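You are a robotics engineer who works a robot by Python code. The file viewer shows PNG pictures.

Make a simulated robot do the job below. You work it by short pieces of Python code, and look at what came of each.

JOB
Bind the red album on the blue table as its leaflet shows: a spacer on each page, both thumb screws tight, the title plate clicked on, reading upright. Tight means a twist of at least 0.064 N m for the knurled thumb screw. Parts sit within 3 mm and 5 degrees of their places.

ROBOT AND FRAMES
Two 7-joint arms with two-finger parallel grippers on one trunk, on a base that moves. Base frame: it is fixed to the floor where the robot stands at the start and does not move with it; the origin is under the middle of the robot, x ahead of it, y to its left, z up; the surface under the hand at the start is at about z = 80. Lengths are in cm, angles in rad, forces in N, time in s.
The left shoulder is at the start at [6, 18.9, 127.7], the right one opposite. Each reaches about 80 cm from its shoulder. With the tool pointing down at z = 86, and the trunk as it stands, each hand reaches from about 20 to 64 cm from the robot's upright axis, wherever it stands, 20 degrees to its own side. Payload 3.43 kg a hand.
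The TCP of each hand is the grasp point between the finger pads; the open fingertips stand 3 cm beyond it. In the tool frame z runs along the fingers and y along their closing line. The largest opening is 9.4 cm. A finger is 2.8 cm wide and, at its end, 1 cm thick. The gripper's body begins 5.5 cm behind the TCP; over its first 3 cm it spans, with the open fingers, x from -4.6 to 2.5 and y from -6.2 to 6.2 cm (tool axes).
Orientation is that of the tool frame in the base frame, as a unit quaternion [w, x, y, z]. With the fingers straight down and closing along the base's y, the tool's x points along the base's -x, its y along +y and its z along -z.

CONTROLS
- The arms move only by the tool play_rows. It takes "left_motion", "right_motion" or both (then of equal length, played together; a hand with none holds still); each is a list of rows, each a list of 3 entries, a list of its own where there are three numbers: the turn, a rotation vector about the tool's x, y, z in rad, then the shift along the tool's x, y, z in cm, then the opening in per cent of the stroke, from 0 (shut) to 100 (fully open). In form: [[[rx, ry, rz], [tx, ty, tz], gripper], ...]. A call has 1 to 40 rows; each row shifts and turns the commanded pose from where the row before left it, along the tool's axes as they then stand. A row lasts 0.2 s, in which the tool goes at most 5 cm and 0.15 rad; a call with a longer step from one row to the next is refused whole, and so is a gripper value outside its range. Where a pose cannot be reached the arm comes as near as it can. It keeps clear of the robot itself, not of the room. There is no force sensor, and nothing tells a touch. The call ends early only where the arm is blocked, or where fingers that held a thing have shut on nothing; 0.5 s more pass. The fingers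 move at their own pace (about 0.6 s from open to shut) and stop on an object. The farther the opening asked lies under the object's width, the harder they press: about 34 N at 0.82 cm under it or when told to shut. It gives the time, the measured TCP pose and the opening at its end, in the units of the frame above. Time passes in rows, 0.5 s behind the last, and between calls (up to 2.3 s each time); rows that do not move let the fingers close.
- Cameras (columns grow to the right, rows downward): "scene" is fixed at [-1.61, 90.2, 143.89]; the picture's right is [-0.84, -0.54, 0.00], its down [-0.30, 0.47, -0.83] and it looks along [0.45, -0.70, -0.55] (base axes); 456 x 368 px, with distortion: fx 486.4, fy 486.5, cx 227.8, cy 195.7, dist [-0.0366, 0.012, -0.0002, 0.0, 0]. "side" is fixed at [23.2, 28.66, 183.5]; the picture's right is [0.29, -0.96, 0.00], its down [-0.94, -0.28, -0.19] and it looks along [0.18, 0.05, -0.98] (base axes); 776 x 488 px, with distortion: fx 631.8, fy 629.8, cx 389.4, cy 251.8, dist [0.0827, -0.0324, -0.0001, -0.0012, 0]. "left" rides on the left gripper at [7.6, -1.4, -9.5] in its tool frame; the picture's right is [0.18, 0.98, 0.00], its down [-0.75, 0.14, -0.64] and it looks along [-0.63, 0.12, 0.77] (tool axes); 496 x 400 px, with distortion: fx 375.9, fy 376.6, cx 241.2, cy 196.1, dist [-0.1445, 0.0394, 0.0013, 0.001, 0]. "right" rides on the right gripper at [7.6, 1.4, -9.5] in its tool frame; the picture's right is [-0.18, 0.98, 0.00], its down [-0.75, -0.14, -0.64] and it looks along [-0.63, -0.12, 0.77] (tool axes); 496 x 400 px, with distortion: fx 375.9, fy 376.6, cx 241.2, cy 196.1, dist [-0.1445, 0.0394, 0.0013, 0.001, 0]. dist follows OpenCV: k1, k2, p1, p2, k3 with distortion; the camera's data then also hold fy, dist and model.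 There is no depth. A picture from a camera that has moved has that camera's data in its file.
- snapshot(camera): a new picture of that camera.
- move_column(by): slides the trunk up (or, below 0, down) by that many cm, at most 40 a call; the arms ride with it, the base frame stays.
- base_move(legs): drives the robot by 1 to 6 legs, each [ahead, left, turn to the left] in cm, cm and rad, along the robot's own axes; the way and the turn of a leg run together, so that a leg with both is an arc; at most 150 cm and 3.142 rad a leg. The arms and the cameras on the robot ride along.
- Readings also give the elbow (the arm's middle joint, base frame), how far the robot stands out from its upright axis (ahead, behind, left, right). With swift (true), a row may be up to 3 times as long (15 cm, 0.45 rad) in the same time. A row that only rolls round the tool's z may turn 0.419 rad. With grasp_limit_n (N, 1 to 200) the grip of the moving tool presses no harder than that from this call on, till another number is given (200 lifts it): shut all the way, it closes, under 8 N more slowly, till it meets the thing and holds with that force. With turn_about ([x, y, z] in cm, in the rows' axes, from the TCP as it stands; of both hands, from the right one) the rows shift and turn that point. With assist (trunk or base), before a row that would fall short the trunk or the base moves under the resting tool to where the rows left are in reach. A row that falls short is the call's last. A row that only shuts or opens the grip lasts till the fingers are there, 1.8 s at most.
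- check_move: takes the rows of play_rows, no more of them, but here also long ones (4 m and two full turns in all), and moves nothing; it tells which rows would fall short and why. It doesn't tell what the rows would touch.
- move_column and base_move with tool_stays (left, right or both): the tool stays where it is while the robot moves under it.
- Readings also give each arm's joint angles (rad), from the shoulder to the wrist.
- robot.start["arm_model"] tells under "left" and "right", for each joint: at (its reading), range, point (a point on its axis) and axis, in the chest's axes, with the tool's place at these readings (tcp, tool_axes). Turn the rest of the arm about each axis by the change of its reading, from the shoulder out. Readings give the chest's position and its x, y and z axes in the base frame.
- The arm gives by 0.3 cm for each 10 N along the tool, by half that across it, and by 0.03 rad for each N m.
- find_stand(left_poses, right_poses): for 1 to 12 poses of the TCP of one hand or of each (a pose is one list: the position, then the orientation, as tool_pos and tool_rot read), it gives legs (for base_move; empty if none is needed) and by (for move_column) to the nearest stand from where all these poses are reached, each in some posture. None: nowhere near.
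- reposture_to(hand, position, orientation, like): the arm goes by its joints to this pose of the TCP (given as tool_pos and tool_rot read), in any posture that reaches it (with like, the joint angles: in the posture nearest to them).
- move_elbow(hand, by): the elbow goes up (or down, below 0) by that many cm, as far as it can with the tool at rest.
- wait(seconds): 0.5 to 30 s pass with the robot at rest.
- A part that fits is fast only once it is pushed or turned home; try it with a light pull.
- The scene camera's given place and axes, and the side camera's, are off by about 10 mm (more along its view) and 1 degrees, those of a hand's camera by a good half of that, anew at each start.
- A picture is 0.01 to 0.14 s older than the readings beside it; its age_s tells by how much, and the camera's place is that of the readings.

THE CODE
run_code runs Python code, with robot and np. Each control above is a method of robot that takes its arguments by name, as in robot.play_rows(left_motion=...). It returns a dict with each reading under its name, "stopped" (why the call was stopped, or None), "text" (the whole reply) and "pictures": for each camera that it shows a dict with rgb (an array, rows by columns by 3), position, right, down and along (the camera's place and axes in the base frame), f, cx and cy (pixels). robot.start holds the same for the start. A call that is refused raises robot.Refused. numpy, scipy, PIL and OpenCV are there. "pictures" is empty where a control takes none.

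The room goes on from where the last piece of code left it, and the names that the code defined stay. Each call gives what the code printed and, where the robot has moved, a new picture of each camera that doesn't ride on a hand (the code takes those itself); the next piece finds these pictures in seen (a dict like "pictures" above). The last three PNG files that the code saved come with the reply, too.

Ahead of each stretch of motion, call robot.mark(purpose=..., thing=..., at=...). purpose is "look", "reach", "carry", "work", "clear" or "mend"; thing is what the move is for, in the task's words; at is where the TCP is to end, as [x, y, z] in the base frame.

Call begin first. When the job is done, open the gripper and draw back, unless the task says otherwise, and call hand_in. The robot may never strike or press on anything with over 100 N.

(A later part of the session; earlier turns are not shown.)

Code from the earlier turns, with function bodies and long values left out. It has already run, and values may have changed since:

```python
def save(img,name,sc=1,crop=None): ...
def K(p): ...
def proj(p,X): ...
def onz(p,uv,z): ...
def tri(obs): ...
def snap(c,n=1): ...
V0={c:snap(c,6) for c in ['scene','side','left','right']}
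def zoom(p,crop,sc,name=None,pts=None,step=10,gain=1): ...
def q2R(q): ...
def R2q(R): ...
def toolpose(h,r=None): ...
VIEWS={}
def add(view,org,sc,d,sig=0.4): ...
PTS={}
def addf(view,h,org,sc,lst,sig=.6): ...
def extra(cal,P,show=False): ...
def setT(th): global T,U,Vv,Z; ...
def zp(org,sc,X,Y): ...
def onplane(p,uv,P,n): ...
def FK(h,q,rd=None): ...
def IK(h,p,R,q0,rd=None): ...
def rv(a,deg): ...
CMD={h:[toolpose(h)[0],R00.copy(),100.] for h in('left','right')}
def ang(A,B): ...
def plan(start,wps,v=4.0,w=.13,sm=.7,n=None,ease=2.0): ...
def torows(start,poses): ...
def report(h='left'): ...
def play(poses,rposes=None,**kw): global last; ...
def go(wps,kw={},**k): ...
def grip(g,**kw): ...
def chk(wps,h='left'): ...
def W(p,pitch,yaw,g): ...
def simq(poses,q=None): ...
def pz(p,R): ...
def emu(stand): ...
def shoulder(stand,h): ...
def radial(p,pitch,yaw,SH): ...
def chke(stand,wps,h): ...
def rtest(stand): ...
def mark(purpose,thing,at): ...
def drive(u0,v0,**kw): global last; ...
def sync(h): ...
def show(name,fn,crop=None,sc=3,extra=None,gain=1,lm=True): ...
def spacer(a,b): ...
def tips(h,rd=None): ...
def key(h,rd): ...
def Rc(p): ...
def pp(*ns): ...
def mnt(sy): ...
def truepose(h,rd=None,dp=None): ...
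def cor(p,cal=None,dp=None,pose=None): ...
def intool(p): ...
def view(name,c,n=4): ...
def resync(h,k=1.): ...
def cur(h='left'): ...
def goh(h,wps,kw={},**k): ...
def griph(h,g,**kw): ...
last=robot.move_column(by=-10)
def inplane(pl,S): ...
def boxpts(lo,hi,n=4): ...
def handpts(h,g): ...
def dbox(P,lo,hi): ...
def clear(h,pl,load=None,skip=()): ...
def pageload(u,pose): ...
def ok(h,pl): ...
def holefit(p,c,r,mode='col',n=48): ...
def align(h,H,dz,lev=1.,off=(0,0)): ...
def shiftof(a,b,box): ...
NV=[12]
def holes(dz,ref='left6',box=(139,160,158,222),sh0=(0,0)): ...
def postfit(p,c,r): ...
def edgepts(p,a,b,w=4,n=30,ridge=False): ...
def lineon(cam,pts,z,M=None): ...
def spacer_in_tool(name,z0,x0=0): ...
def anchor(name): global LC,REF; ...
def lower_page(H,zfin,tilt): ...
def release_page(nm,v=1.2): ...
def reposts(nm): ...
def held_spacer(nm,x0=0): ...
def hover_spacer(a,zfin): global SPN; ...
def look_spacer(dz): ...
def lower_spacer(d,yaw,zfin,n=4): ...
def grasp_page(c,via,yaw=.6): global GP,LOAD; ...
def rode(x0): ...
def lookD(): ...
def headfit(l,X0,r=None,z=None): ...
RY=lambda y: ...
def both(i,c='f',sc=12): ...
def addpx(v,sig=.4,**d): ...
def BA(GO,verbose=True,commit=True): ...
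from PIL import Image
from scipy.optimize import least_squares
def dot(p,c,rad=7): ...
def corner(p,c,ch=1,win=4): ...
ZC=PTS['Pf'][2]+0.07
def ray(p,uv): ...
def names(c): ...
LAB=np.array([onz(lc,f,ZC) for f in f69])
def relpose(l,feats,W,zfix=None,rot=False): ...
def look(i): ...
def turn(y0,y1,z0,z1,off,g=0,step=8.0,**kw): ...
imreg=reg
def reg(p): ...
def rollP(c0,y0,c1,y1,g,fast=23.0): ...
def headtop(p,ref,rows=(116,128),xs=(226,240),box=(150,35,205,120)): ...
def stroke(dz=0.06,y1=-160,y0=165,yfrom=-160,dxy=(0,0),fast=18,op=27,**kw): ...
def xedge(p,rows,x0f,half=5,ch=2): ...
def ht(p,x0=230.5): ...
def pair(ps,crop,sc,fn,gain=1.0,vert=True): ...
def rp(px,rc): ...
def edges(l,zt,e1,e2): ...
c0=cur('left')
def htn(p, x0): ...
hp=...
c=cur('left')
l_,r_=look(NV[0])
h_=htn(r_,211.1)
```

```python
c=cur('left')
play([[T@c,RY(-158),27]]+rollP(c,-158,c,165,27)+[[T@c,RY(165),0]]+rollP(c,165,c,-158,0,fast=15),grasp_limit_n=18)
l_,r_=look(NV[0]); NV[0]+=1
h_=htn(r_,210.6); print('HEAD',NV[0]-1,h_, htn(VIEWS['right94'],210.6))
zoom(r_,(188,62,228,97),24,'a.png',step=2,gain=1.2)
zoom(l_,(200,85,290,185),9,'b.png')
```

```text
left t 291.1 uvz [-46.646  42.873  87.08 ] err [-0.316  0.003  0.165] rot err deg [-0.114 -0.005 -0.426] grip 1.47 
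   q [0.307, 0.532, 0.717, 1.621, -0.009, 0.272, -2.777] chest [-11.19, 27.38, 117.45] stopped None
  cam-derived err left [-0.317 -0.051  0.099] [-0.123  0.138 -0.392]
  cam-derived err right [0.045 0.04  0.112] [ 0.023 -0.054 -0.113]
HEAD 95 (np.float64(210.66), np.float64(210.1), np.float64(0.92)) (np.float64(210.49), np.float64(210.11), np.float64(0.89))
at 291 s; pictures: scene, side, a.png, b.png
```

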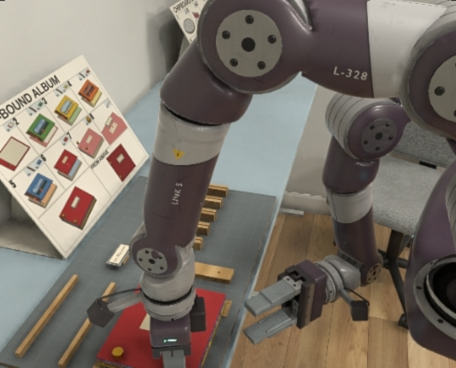

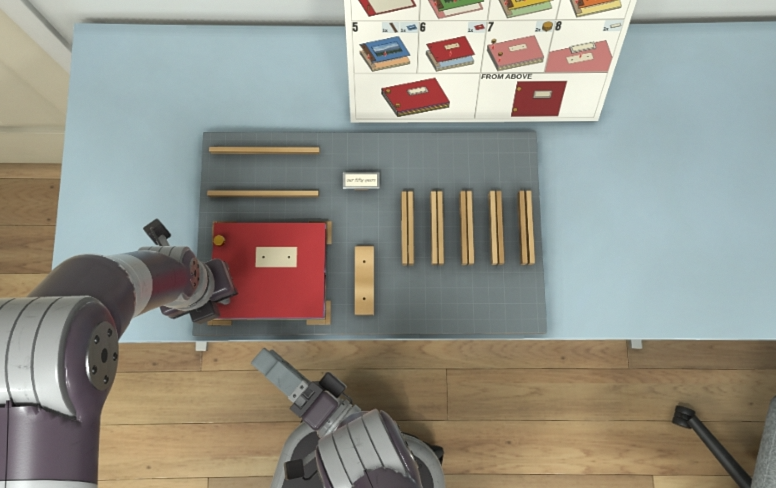

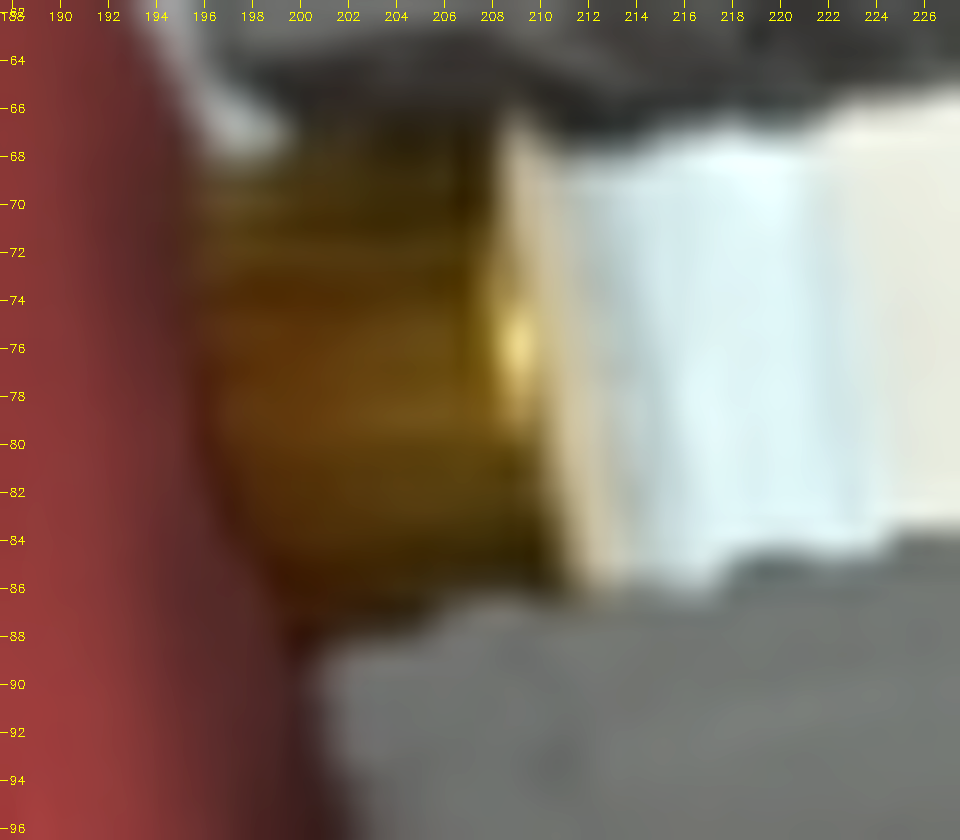

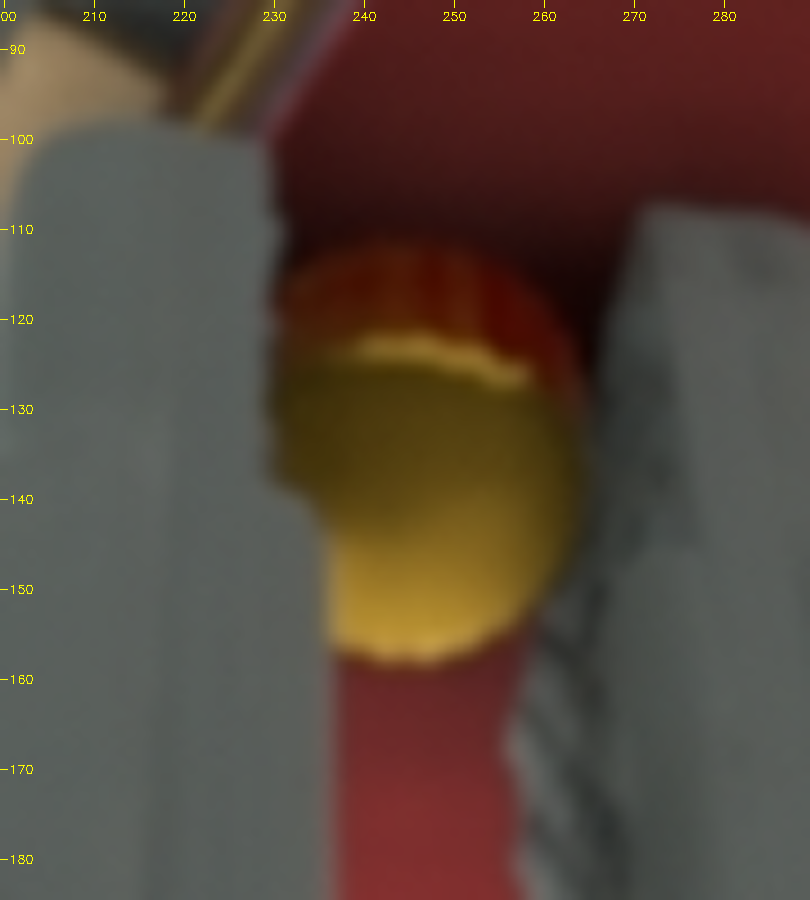

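```python
mark('clear','near thumb screw',cur('left')+[0,0,4])
grip(32)
l_,r_=look(NV[0]); NV[0]+=1; print(NV[0]-1)
rc=cor(r_)
def circ(c,r,n=60):
    a=np.linspace(0,2*np.pi,n,endpoint=False); return c+np.c_[r*np.cos(a),r*np.sin(a),0*a]
# head axes from the hole pixels seen earlier
r88=VIEWS['right88']; s88=imreg(r88,r_,(215,160,245,260)); s69=imreg(VIEWS['right69'],r_,(215,160,245,260)); print(s88,s69)
zoom(r_,(188,60,222,94),26,'a.png',step=2,gain=1.3)
zoom(r_,(211,109,237,135),34,'b.png',step=2,gain=1.3)
print(np.round(ht(r_,230.6),2),htn(r_,210.6))
```

```text
left t 291.6 uvz [-46.485  42.992  87.15 ] err [-0.155  0.122  0.235] rot err deg [-0.234  0.104 -0.534] grip 2.96 
   q [0.305, 0.536, 0.716, 1.618, -0.007, 0.276, -2.777] chest [-11.18, 27.38, 117.45] stopped None
  cam-derived err left [-0.103  0.101  0.078] [-0.285  0.125 -0.375]
  cam-derived err right [0.057 0.045 0.112] [ 0.02  -0.05  -0.107]
96
(np.float32(0.051574707), np.float32(-0.032455444), 0.9985153234980364) (np.float32(-0.129776), np.float32(0.33415222), 0.9937191930329922)
[230.72  -0.9    0.94] (np.float64(210.67), np.float64(210.13), np.float64(0.94))
at 292 s; pictures: scene, side, a.png, b.png
```

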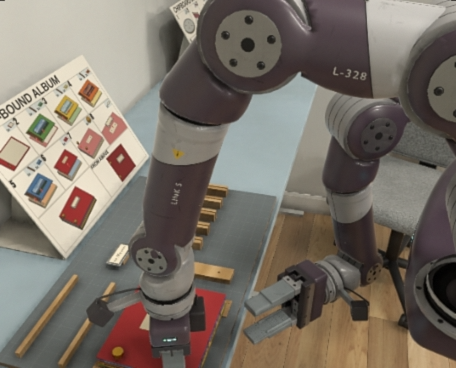

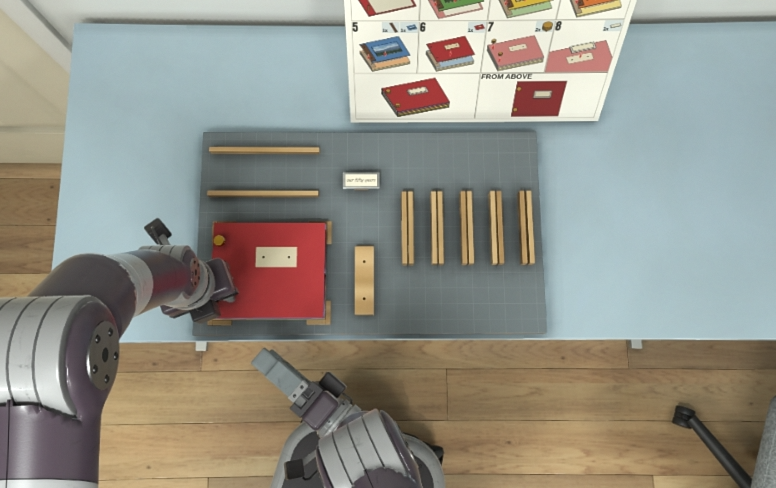

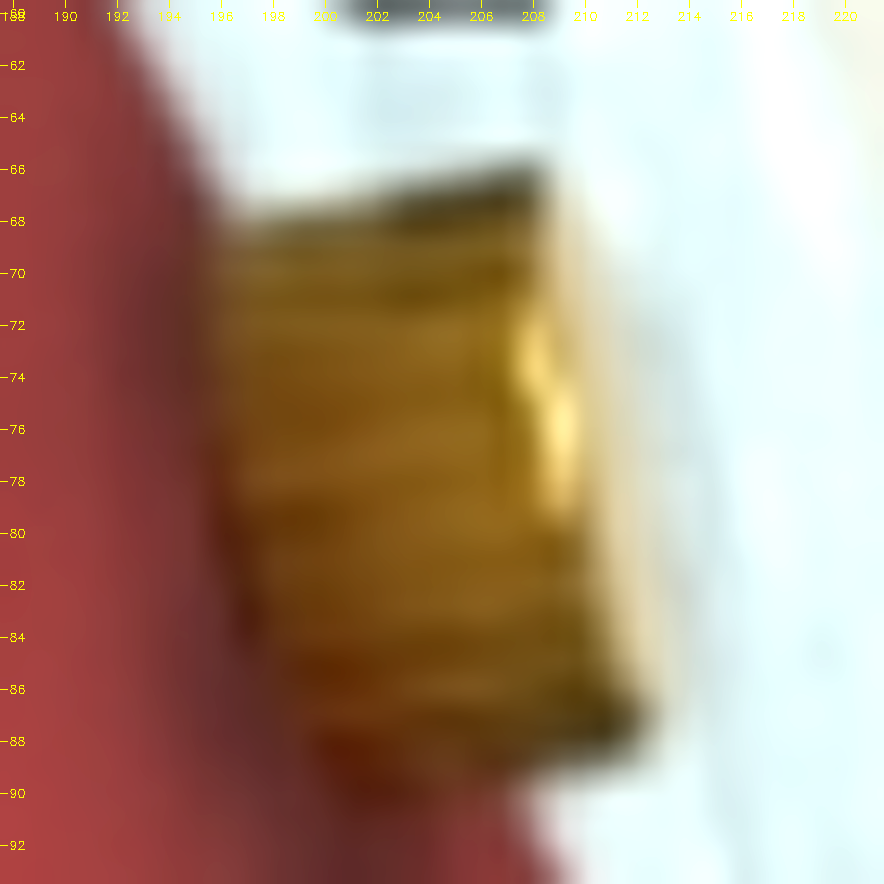

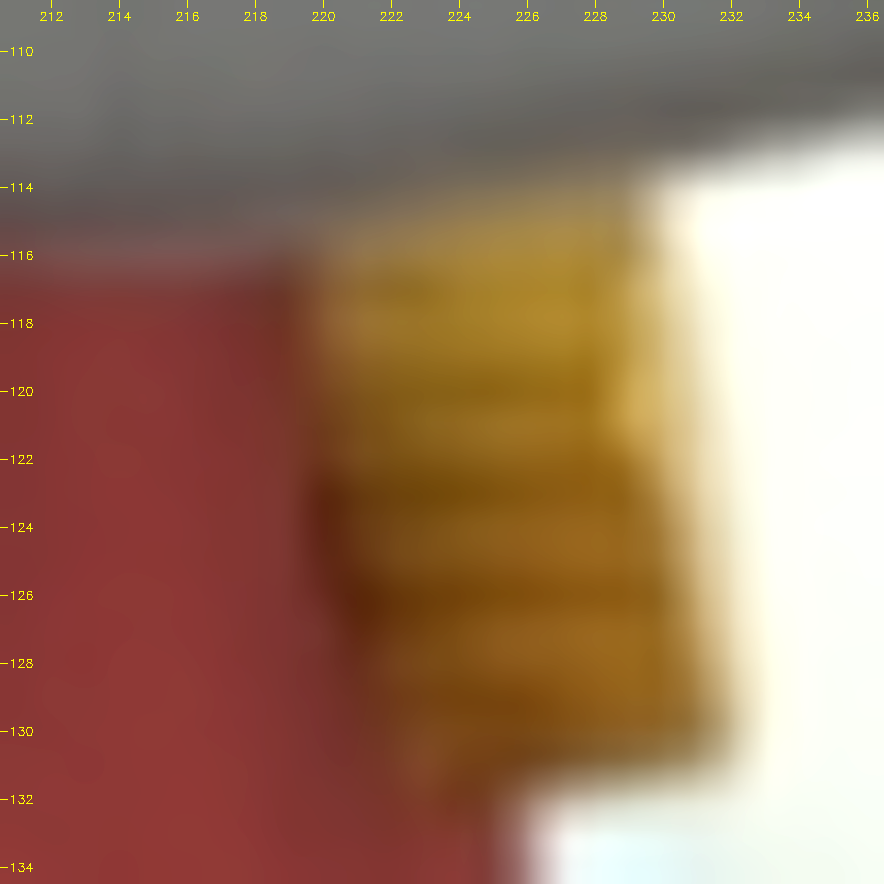

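```python
TC=np.mean([PTS[k] for k in ('Tfl','Tfr','Tnl','Tnr')],0); print(TC@T,[np.round(PTS[k]@T,2) for k in ('Tfl','Tfr','Tnl','Tnr')])
res=[]
for k_,v_ in VIEWS.items():
    try:
        c_=cor(v_); d_=TC-np.array(c_['position']); 
        if d_@np.array(c_['along'])/np.linalg.norm(d_)<0.75: continue
        q_=proj(c_,TC)[0]
        if 10<q_[0]<486 and 10<q_[1]<250: res.append((round(np.linalg.norm(d_),1),k_,np.round(q_),np.round(np.array(c_['position'])@T,1)))
    except Exception as ex: pass
for r__ in sorted(res,key=lambda a:a[0])[:25]: print(r__)
sc_=robot.snapshot(camera='scene')['pictures']['scene']
zoom(V0['scene'],(95,232,145,277),18,'a.png',step=10)
sdp=robot.snapshot(camera='side')['pictures']['side']
zoom(sdp,(335,162,390,200),16,'b.png',step=10)
zoom(sdp,(470,15,640,125),6,'c.png',step=20)
```

```text
[-24.351  62.462  82.581] [array([-27.38,  63.87,  82.57]), array([-21.34,  63.85,  82.59]), array([-27.36,  61.07,  82.58]), array([-21.33,  61.06,  82.58])]
(np.float64(13.1), 'left4', array([76., 46.]), array([-28.6,  66.9,  94.1]))
(np.float64(13.1), 'left4b', array([76., 46.]), array([-28.6,  66.9,  94.1]))
(np.float64(13.7), 'left3', array([79., 43.]), array([-28.8,  67.1,  94.7]))
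(np.float64(15.9), 'left5', array([101.,  22.]), array([-28.7,  66.9,  97.2]))
(np.float64(16.7), 'left2', array([115.,  15.]), array([-28.6,  66.7,  98.1]))
(np.float64(16.7), 'left2b', array([115.,  15.]), array([-28.6,  66.7,  98.1]))
(np.float64(33.7), 'right65', array([216.,  87.]), array([-34.4,  30.5,  85.9]))
(np.float64(34.0), 'right26', array([228.,  88.]), array([-34.4,  30. ,  84.1]))
(np.float64(34.1), 'right15', array([231.,  88.]), array([-34.5,  29.9,  84. ]))
(np.float64(34.3), 'right43', array([223.,  86.]), array([-34.3,  29.7,  84.7]))
(np.float64(34.8), 'right55', array([216.,  83.]), array([-34.3,  29.3,  85.1]))
(np.float64(35.0), 'right63', array([222., 134.]), array([-38.8,  30.7,  85.8]))
(np.float64(35.4), 'right25', array([229., 134.]), array([-38.8,  30.2,  84.2]))
(np.float64(35.5), 'right13', array([232., 133.]), array([-38.7,  30.1,  84.7]))
(np.float64(35.5), 'right38', array([227., 132.]), array([-38.5,  30. ,  84.7]))
(np.float64(35.6), 'right11', array([195., 132.]), array([-38.5,  30.1,  87.5]))
(np.float64(35.7), 'right14', array([237., 132.]), array([-38.9,  29.9,  83.9]))
(np.float64(36.0), 'right53', array([219., 130.]), array([-38.9,  29.6,  85.1]))
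(np.float64(46.8), 'right1', array([448., 128.]), array([-12.7,  34.2, 118. ]))
(np.float64(51.7), 'left0', array([228., 185.]), array([-29.2,  30.5, 122.9]))
(np.float64(52.3), 'left1', array([ 88., 154.]), array([-46.8,  38. , 122.9]))
(np.float64(104.5), 'side0', array([361., 180.]), array([-20.8,  30.3, 181.9]))
(np.float64(104.5), 'side1', array([361., 180.]), array([-20.8,  30.3, 181.9]))
(np.float64(104.5), 'side2', array([361., 180.]), array([-20.8,  30.3, 181.9]))
(np.float64(104.5), 'side6', array([361., 180.]), array([-20.8,  30.3, 181.9]))
at 292 s; pictures: a.png, b.png, c.png
```

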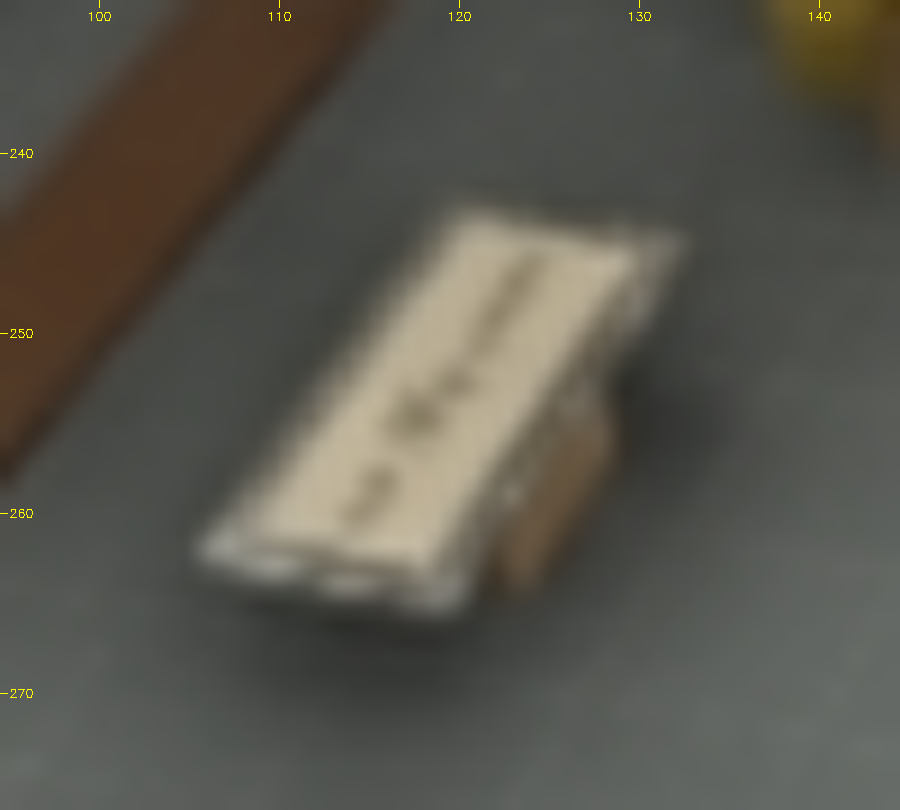

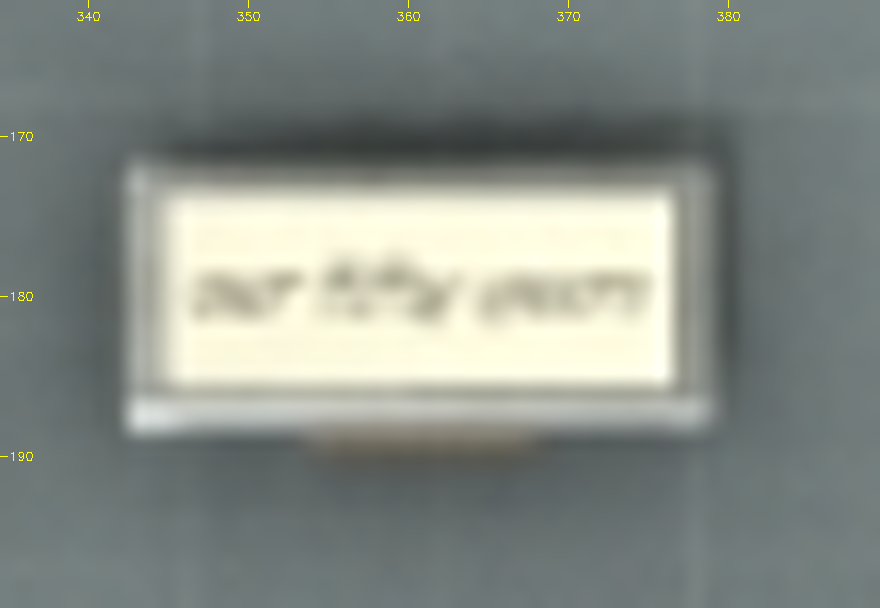

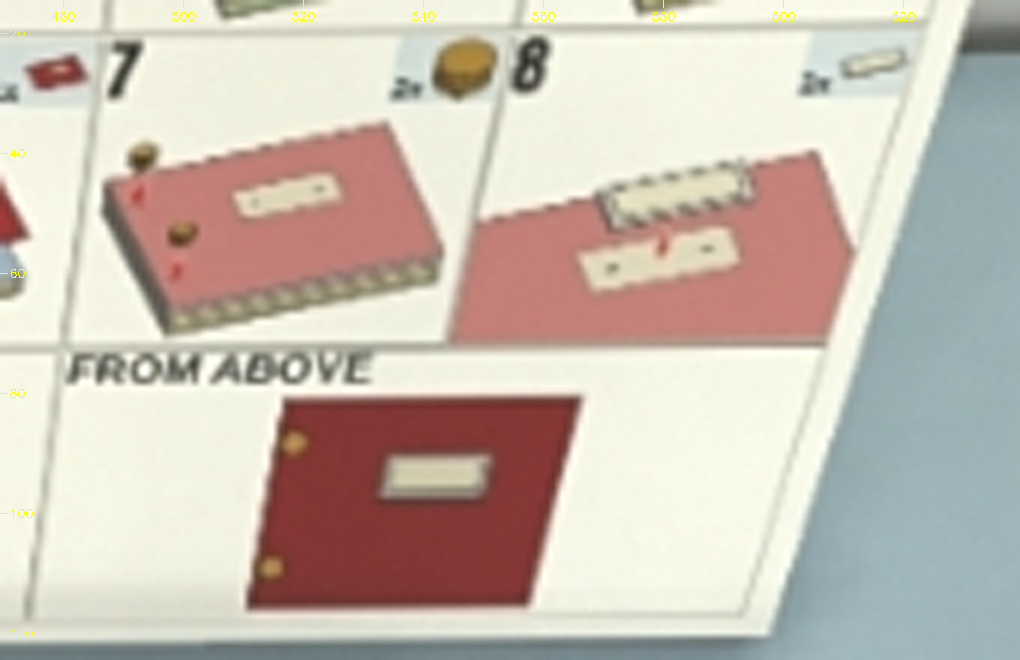

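```python
zoom(VIEWS['left4'],(0,0,200,130),5,'a.png',step=20)
pair([VIEWS['right26'],VIEWS['right65']],(190,40,245,135),9,'b.png',1.2,False)
pair([VIEWS['right25'],VIEWS['right14'],VIEWS['right63']],(200,90,250,180),7,'c.png',1.2,False)
print(proj(cor(r_),TC))
```

```text
[[251.758 346.854]]
at 292 s; pictures: a.png, b.png, c.png
```

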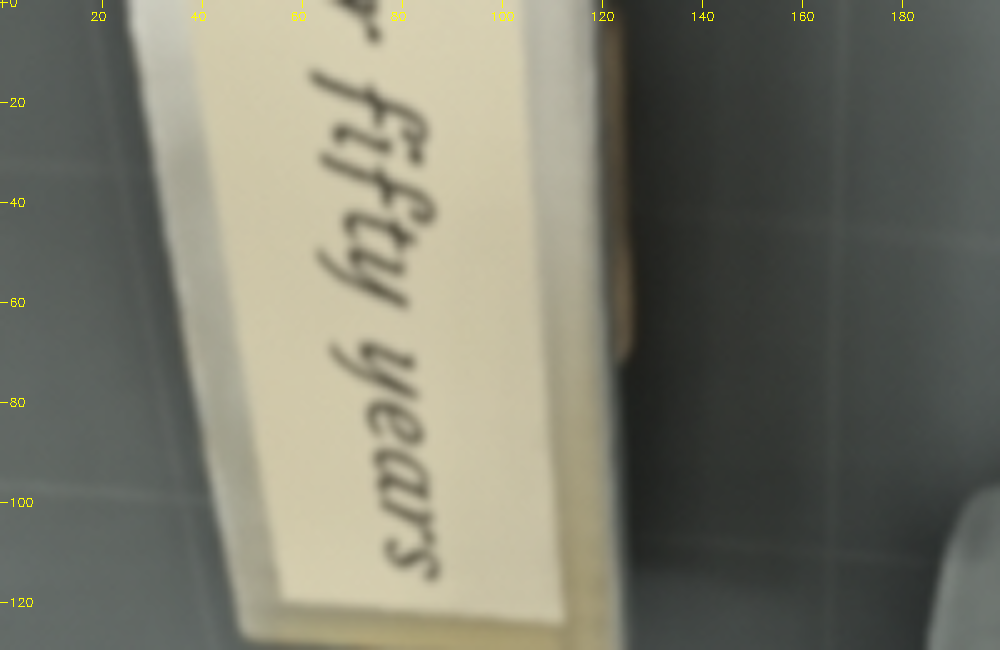

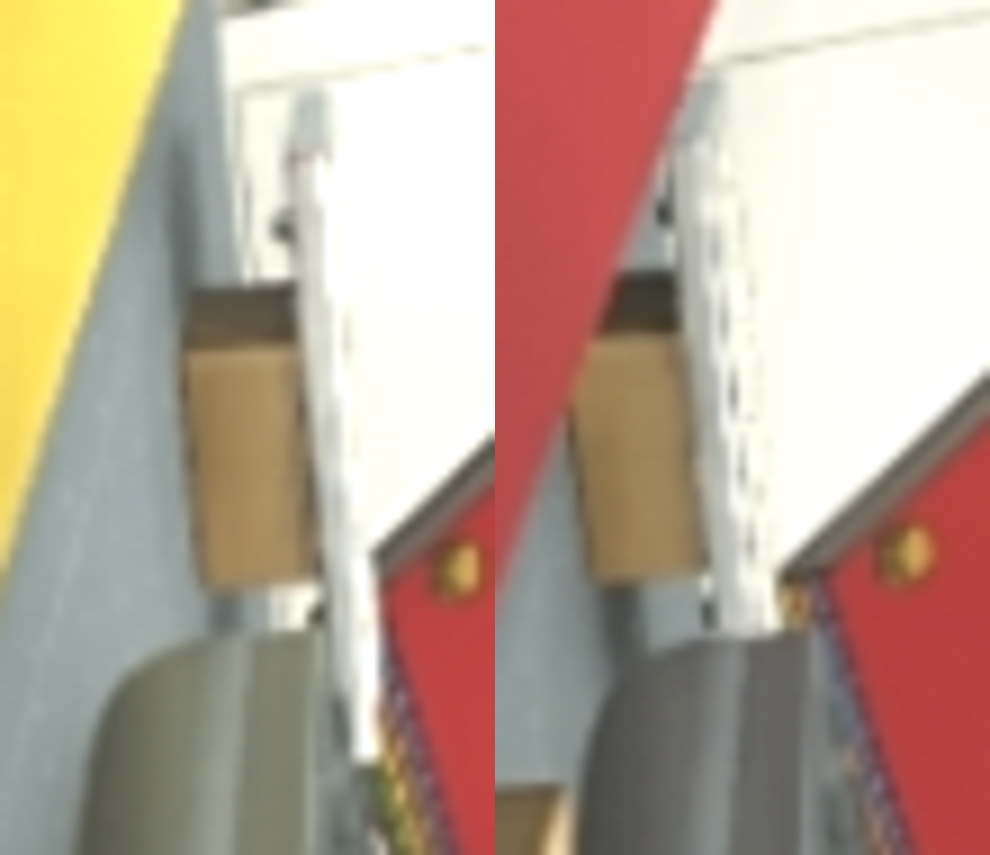

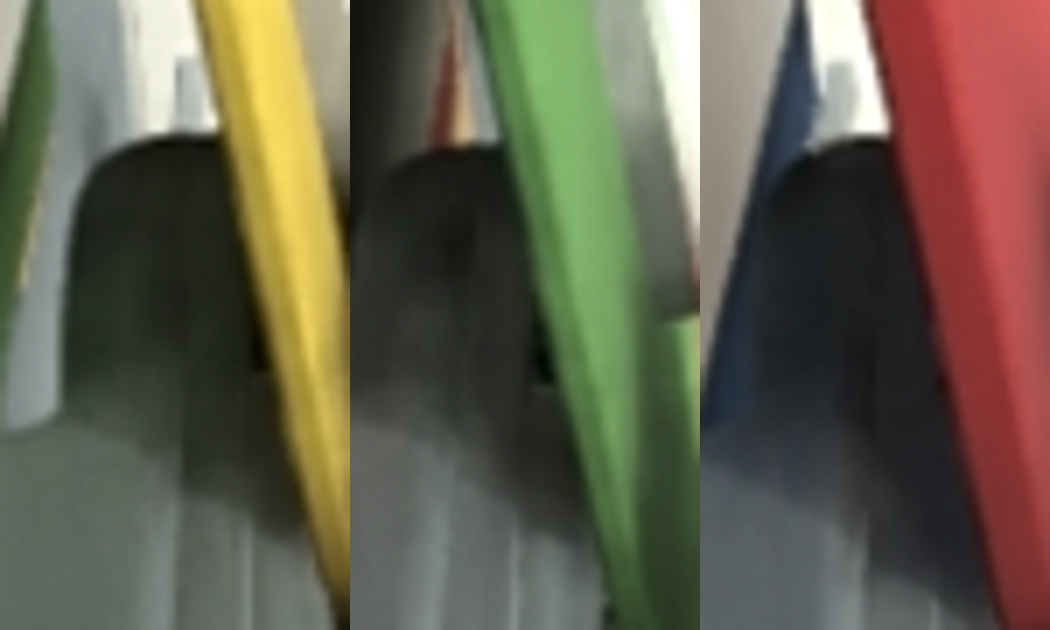

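```python
sd=cor(V0['side'])
print('leaflet bottom',onz(sd,(352,121),80.5)@T, onz(sd,(600,121),80.5)@T)
x0=np.array(last['robot x, y, heading']); B0=np.array([x0[0],x0[1],0]); print(x0,B0@T)
DB=T@np.array([-1.2,2.3,0]); TH=-14.5
Rb=rv(Z,TH)
def inv(uvz,R): # pose that the arm must reach now to be there after the base move
    return (B0+Rb.T@(T@np.array(uvz,float)-B0-DB))@T, Rb.T@R
def fwd(p,R): return B0+DB+Rb@(p-B0), Rb@R
pr,Rr=fwd(CMD['right'][0],CMD['right'][1]); print('right after',pr@T,(pr+Rr@np.array([-1.4,0,3]))@T,(pr+Rr@np.array([1.4,0,3]))@T)
c0=cur('left')
w_=[(c0+[0,0,4],RY(-150),40)]+[(*inv(p_,RY(-90)),40) for p_ in ((-24.35,62.8,90),(-24.35,62.8,85.2),(-37.8,49.5,90),(-37.8,49.5,86.5))]
pl=plan(CMD['left'],w_,v=4); print(len(pl)); ok('left',pl)
rc=dict(cor(r_)); 
for k_ in ('right','down','along'): rc[k_]=Rb@np.array(rc[k_])
rc['position']=B0+DB+Rb@(np.array(rc['position'])-B0)
print(proj(rc,np.array([PTS['Tnl'],PTS['Tnr'],LAB[0],LAB[1],LAB[3]])))
print(names(rode.__code__),names(drive.__code__),names(sync.__code__),names(resync.__code__),names(play.__code__))
```

```text
leaflet bottom [-25.975  73.619  80.5  ] [16.114 73.387 80.5  ]
[-11.3    27.      0.004] [-29.103  -3.115   0.   ]
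right after [-28.672  35.034  87.5  ] [-29.275  38.289  87.5  ] [-31.554  36.663  87.5  ]
21
every row is in reach
[[224.966 187.479]
 [234.054 243.521]
 [192.164  30.001]
 [200.291  82.027]
 [184.582   6.107]]
{'T', 'print', 'array', 'CMD', 'np', 'last', 'report'} {'T', 'print', 'rv', 'array', 'robot', 'np', 'last', 'float', 'base_move', 'degrees', 'Z'} {'CMD', 'toolpose'} {'Rot', 'truepose', 'T', 'from_matrix', 'as_rotvec', 'CMD', 'as_matrix', 'from_rotvec'} {'play_rows', 'print', 'CMD', 'last', 'RuntimeError', 'report', 'torows', 'robot'}
at 292 s; pictures: scene, side
```

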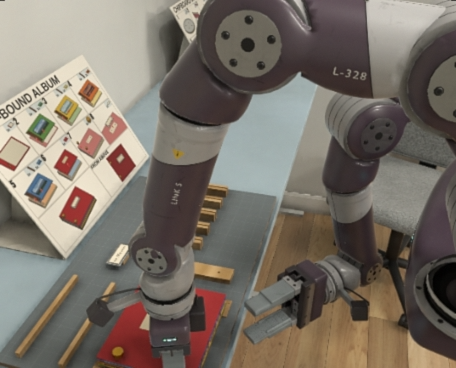

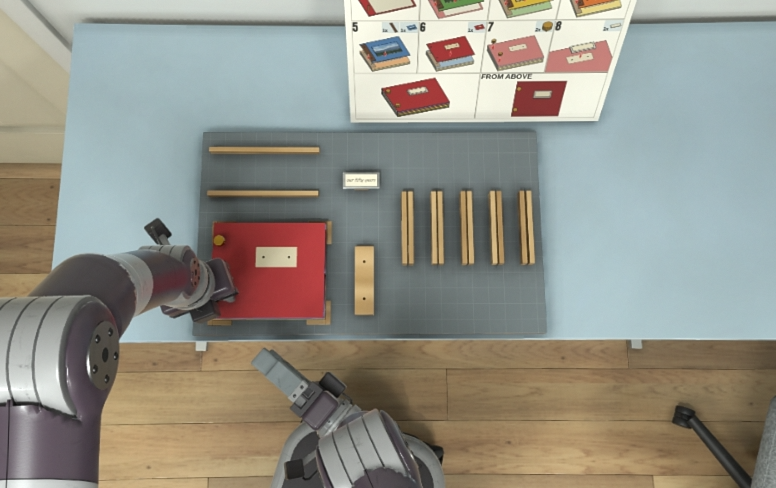

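```python
DB=T@np.array([-1.7,2.4,0]); TH=-14.5
mark('clear','near thumb screw',c0+[0,0,4])
go([(c0+[0,0,1.5],RY(-152),36),(c0+[0,0,4],RY(-135),42)],v=1.5)
x0=np.array(last['robot x, y, heading'])
leg=rv(Z,-np.degrees(x0[2])-TH/2)@DB
mark('reach','title plate',(-24.35,62.46,85.5))
res_=robot.base_move(legs=[[float(leg[0]),float(leg[1]),float(np.radians(TH))]])
last=res_; print(res_['stopped'],res_['robot x, y, heading'])
x1=np.array(last['robot x, y, heading']); Rb=rv(Z,np.degrees(x1[2]-x0[2]))
for h_ in ('left','right'):
    CMD[h_]=[np.array([x1[0],x1[1],0])+Rb@(CMD[h_][0]-np.array([x0[0],x0[1],0])),Rb@CMD[h_][1],CMD[h_][2]]
    report(h_)
l_,r_=look(NV[0]); NV[0]+=1; print(NV[0]-1)
Image.fromarray(l_['rgb'].astype(np.uint8)).resize((992,800),Image.BICUBIC).save('a.png')
Image.fromarray(r_['rgb'].astype(np.uint8)).resize((992,800),Image.BICUBIC).save('b.png')
```

```text
left t 293.3 uvz [-46.58   42.885  91.13 ] err [-0.25   0.015  0.215] rot err deg [ 0.111  0.028 -0.832] grip 4.09 
   q [0.309, 0.421, 0.686, 1.688, -0.002, 0.342, -2.391] chest [-11.2, 27.38, 117.45] stopped None
None [-9.46, 29.66, -0.252]
left t 294.5 uvz [-35.96   48.265  91.04 ] err [0.188 0.008 0.125] rot err deg [ 0.114  0.014 -0.415] grip 4.09 
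   q [0.307, 0.421, 0.684, 1.688, -0.003, 0.344, -2.379] chest [-9.24, 29.7, 117.6] stopped None
right t 294.5 uvz [-29.049  35.112  87.5  ] err [ 0.341 -0.139  0.   ] rot err deg [ 0.179 -0.029 -0.057] grip 5.09 
   q [-0.768, 1.141, 0.833, 1.426, -0.401, -1.812, 1.466] chest [-9.24, 29.7, 117.6] stopped None
  cam-derived err left [0.065 0.019 0.063] [ 0.132 -0.023 -0.352]
  cam-derived err right [ 0.242 -0.174  0.071] [ 0.095 -0.077 -0.082]
97
at 294 s; pictures: scene, side, a.png, b.png
```

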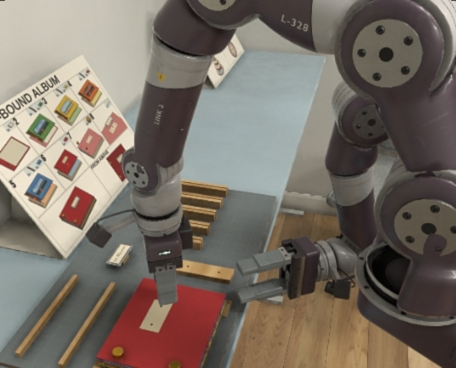

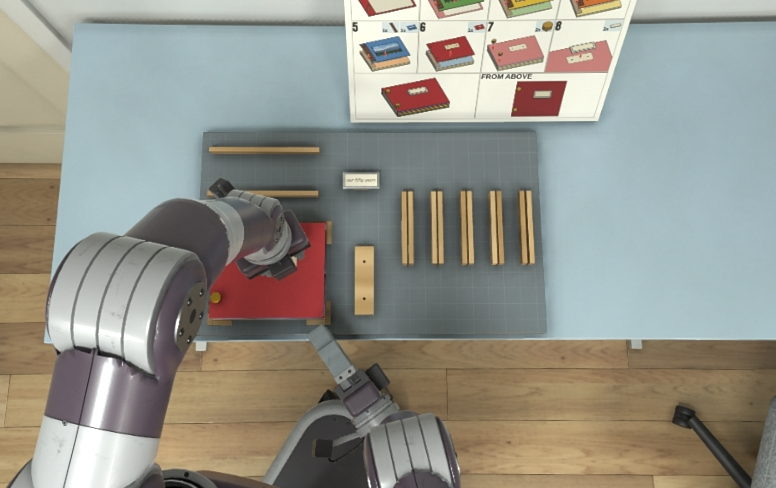

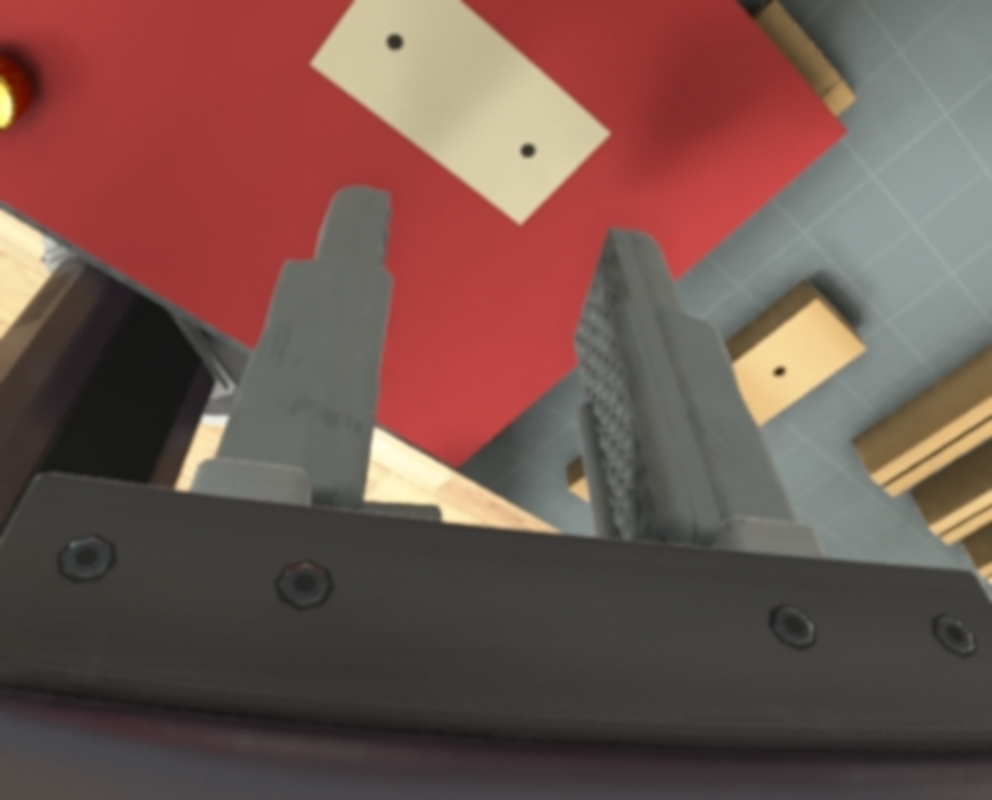

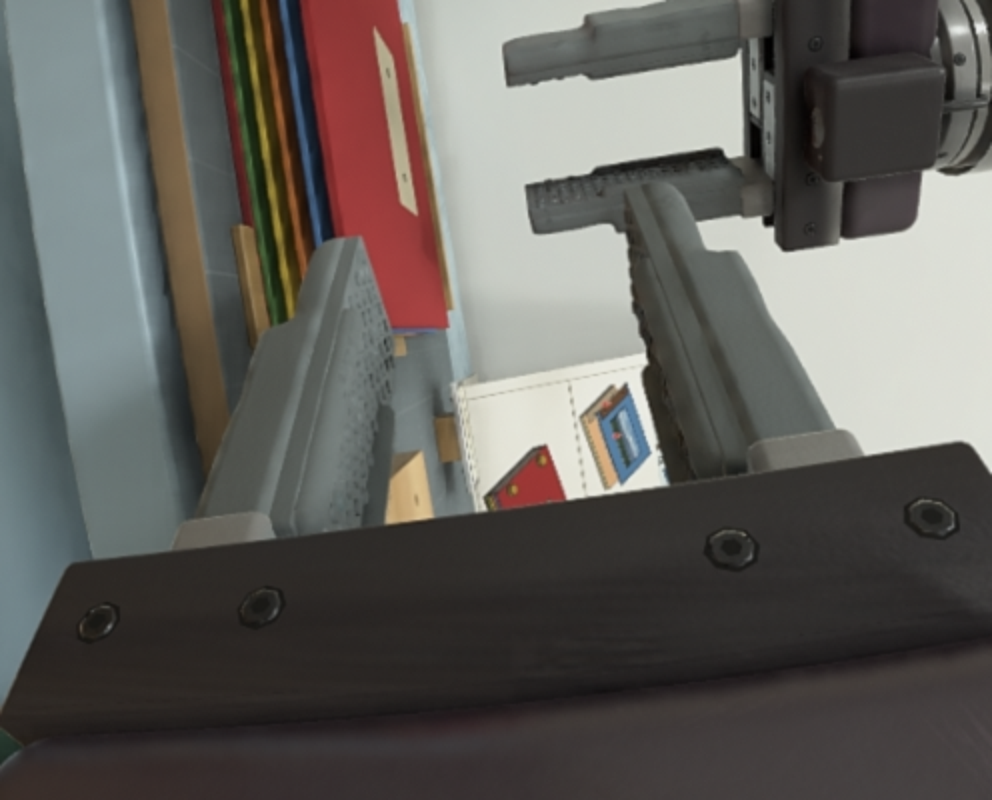

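```python
l97=l_; r97=r_
lc=cor(l97)
f97=[dot(l97,(197,21)),dot(l97,(263.7,75)),corner(l97,(155,32)),corner(l97,(260,112)),corner(l97,(305,66))]
LAB2=np.array([onz(lc,f__,ZC) for f__ in f97]); print(LAB2@T)
d_=(LAB2[1]-LAB2[0])@T; print(np.linalg.norm(d_),np.degrees(np.arctan2(d_[1],d_[0])))
d_=(LAB2[3]-LAB2[2])@T; print(np.linalg.norm(d_),np.degrees(np.arctan2(d_[1],d_[0])))
c0=cur('left')
wps=[((-25.5,61,90),RY(-95),46),((-24.38,62.5,87.3),RY(-90),46)]
pl=plan(CMD['left'],wps,v=2.5,w=0.14); print(len(pl)); clear('left',pl); ok('left',pl)
mark('reach','title plate',(-24.35,62.46,85.3))
play(pl)
l_,r_=look(NV[0]); NV[0]+=1; print(NV[0]-1)
zoom(l_,(160,0,340,200),5,'a.png')
zoom(r_,(200,175,290,260),10,'b.png')
```

```text
[[-39.637  49.529  83.76 ]
 [-35.665  49.509  83.76 ]
 [-40.846  47.936  83.76 ]
 [-34.476  47.902  83.76 ]
 [-34.461  51.111  83.76 ]]
3.972457209221003 -0.2921667943437764
6.370791772275443 -0.3016550513000336
11
11 {'table': (3.8, 10), 'mat': (3.2, 10), 'screws': (5.71, 6), 'plate': (1.82, 10), 'other': (8.98, 0)}
every row is in reach
left t 297.1 uvz [-24.102  62.208  87.44 ] err [ 0.278 -0.292  0.14 ] rot err deg [ 0.   0.  -0.5] grip 4.35 
   q [0.148, 1.061, 0.332, 0.953, -0.002, 0.794, -1.182] chest [-9.29, 29.67, 117.6] stopped None
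  cam-derived err left [ 0.179 -0.296  0.13 ] [-0.062  0.208 -0.38 ]
  cam-derived err right [ 0.2   -0.192  0.087] [ 0.123 -0.096 -0.105]
98
at 297 s; pictures: scene, side, a.png, b.png
```

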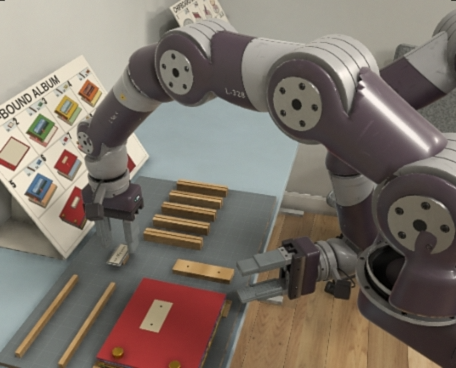

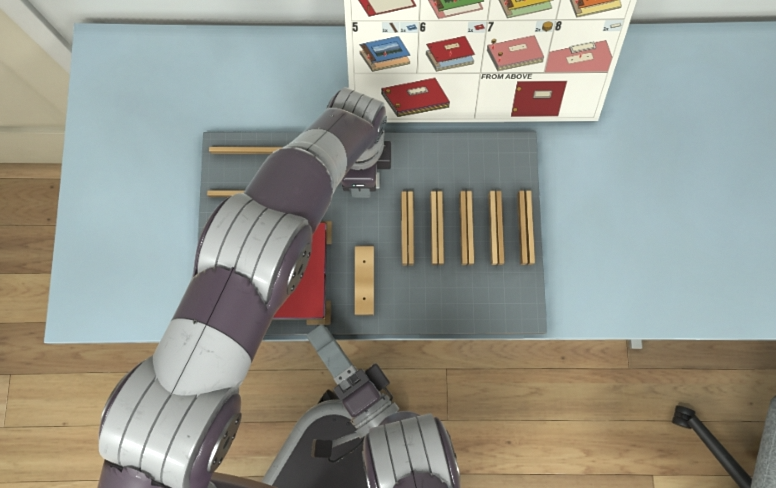

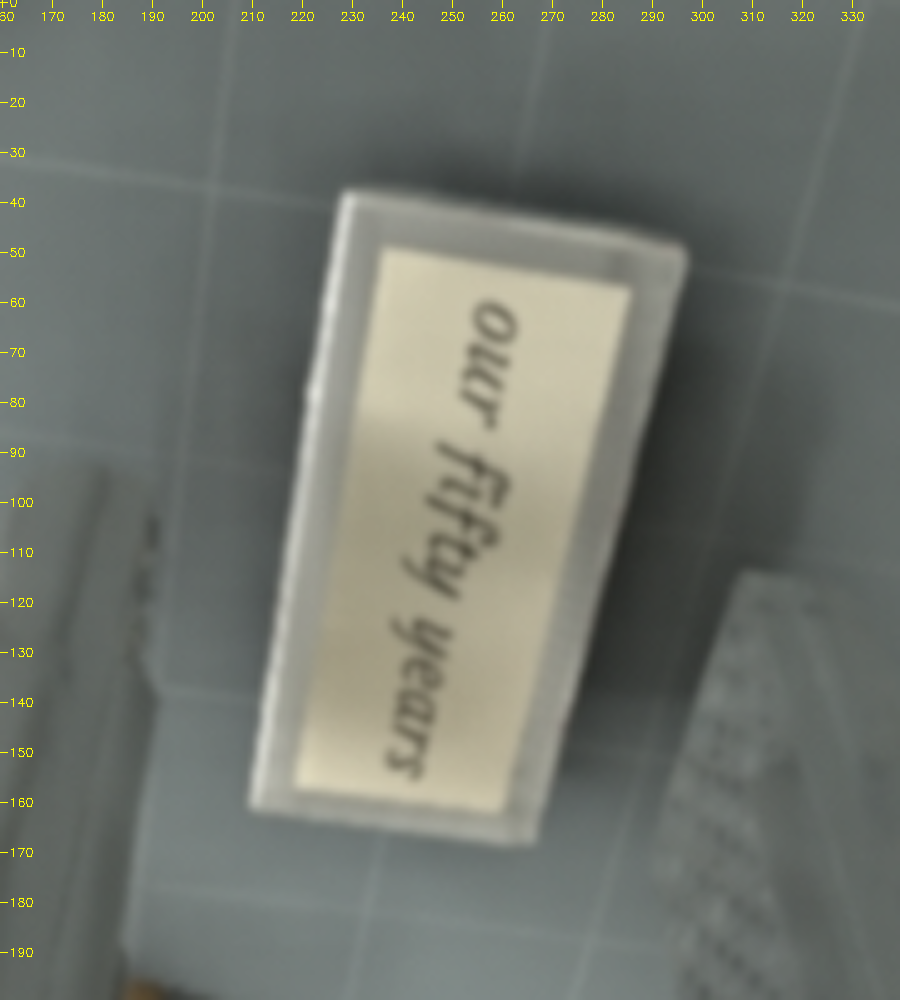

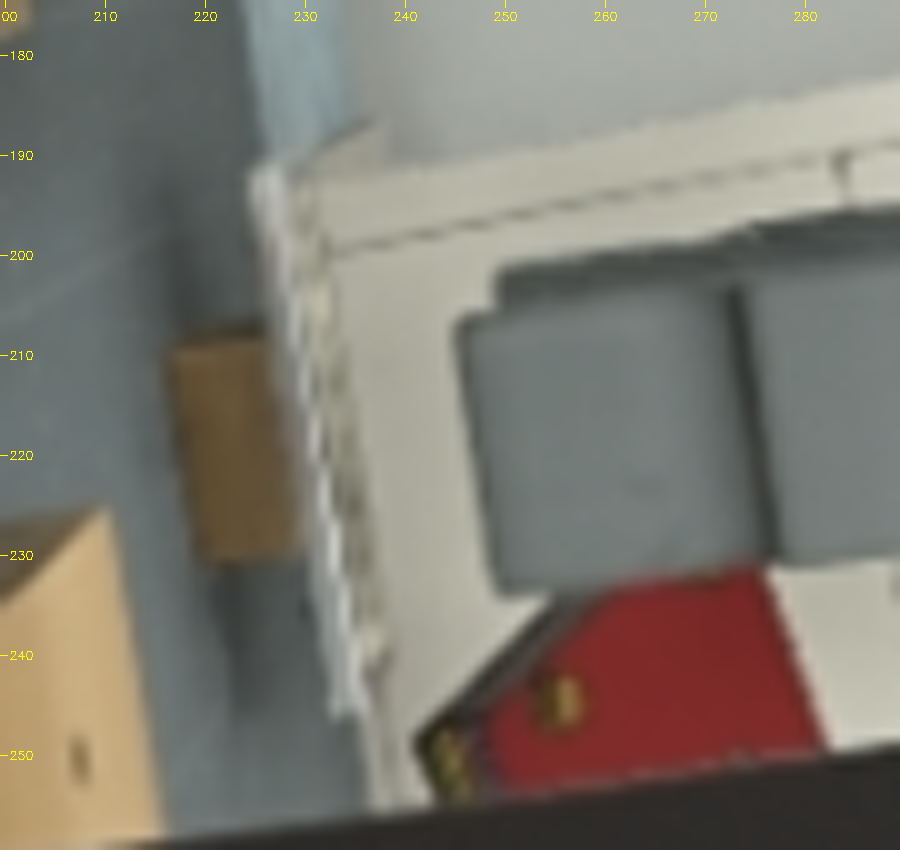

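```python
def platefit(l,cs,zt=None,dims=(5.2,2.0)):
    lt=intool(l); cs=np.array(cs,float); E=[]
    l2=dict(l); im=l['rgb'].astype(float); y_=(im[:,:,0]-im[:,:,2])/(im.sum(2)+1)*1500; l2['rgb']=np.dstack([y_]*3)
    for i in range(4):
        a,b=cs[i],cs[(i+1)%4]; E.append(np.array(edgepts(l2,a+(b-a)*.1,a+(b-a)*.9,w=3,n=16)))
    def f(x):
        cx,cy,z,th,L,Wd=x; ex=np.array([np.cos(th),np.sin(th)]); ey=np.array([-ex[1],ex[0]]); o=[]
        for i,(e,s) in enumerate(((ex,L/2),(ey,Wd/2),(ex,-L/2),(ey,-Wd/2))):
            Q=np.array([onz(lt,q,z)[:2] for q in E[i]])-[cx,cy]; o+=list(Q@e-s)
        o+=[(z-zt)*10] if zt is not None else [(L-dims[0])*10]
        return np.array(o)
    s=least_squares(f,[0,0,zt or 4,0,*dims],loss='soft_l1',f_scale=0.02); x=s.x.copy(); x[3]=np.degrees(x[3]); return x,np.std(s.fun)
pt_,Rt_=truepose('left'); zt=pt_[2]-TC[2]
cs=[(236,48.7),(286,57.3),(260,162.3),(218.5,157)]
print(zt,platefit(l_,cs,zt),platefit(l_,cs))
lt=intool(l_); print([np.round(onz(lt,q,zt),2) for q in ((228,40),(297.5,51.5),(266.7,168.7),(209.3,161))])
rc=cor(r_); nv=T@np.array([0,1.,0])
def rv_(px,v): return onplane(rc,px,T@np.array([0,v,0]),nv)@T
print('plate near face: bottom',rv_((228.4,219),61.06),'top',rv_((231.6,219),61.06),'ends',rv_((226,192),61.06),rv_((234,246),61.06))
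print('near finger outer tip',rv_((247.0,220),62.2-3.2),rv_((245,206.5),59.0),rv_((249.3,233.7),59.0),'far finger inner tip',rv_((249,203),62.2+2.25))
```

```text
4.859413036076745 (array([ 0.122,  0.259,  4.859, -0.522,  5.296,  2.047]), np.float64(0.009190448118961024)) (array([ 0.259,  0.225,  4.591, -0.522,  5.2  ,  2.01 ]), np.float64(0.009023085026266277))
[array([ 3.04, -1.16,  4.86]), array([3.08, 1.64, 4.86]), array([-2.8 ,  1.69,  4.86]), array([-2.81, -1.13,  4.86])]
plate near face: bottom [-24.427  61.06   82.442] top [-24.378  61.06   82.78 ] ends [-27.285  61.06   82.651] [-21.479  61.06   82.568]
near finger outer tip [-24.334  59.     84.592] [-25.698  59.     84.606] [-22.935  59.     84.605] far finger inner tip [-25.452  64.45   84.555]
at 297 s; pictures: none, as the robot has not moved
```

```python
r98=r_; l98=l_
tg=cur('left')+[-0.09,0.25,-2.07]
go([((tg[0],tg[1],86.2),RY(-89.6),40),(tg,RY(-89.6),36)],v=0.6)
l_,r_=look(NV[0]); NV[0]+=1; print(NV[0]-1)
zoom(l_,(160,0,340,200),5,'a.png')
zoom(r_,(210,185,270,255),14,'b.png')
print(imreg(r98,r_,(262,195,300,228)),imreg(r98,r_,(150,20,225,160)))
```

```text
left t 298.5 uvz [-24.405  62.664  85.4  ] err [ 0.065 -0.086  0.17 ] rot err deg [ 0.114  0.229 -0.327] grip 3.49 
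   q [0.152, 1.131, 0.318, 0.904, -0.005, 0.785, -1.175] chest [-9.29, 29.67, 117.6] stopped None
  cam-derived err left [ 0.144 -0.083  0.136] [ 0.003  0.259 -0.277]
  cam-derived err right [ 0.2   -0.192  0.087] [ 0.123 -0.093 -0.105]
99
(np.float32(-20.30841), np.float32(1.9535217), 0.9570379510790754) (np.float32(0.044921875), np.float32(-0.050266266), 0.9995737748058431)
at 299 s; pictures: scene, side, a.png, b.png
```

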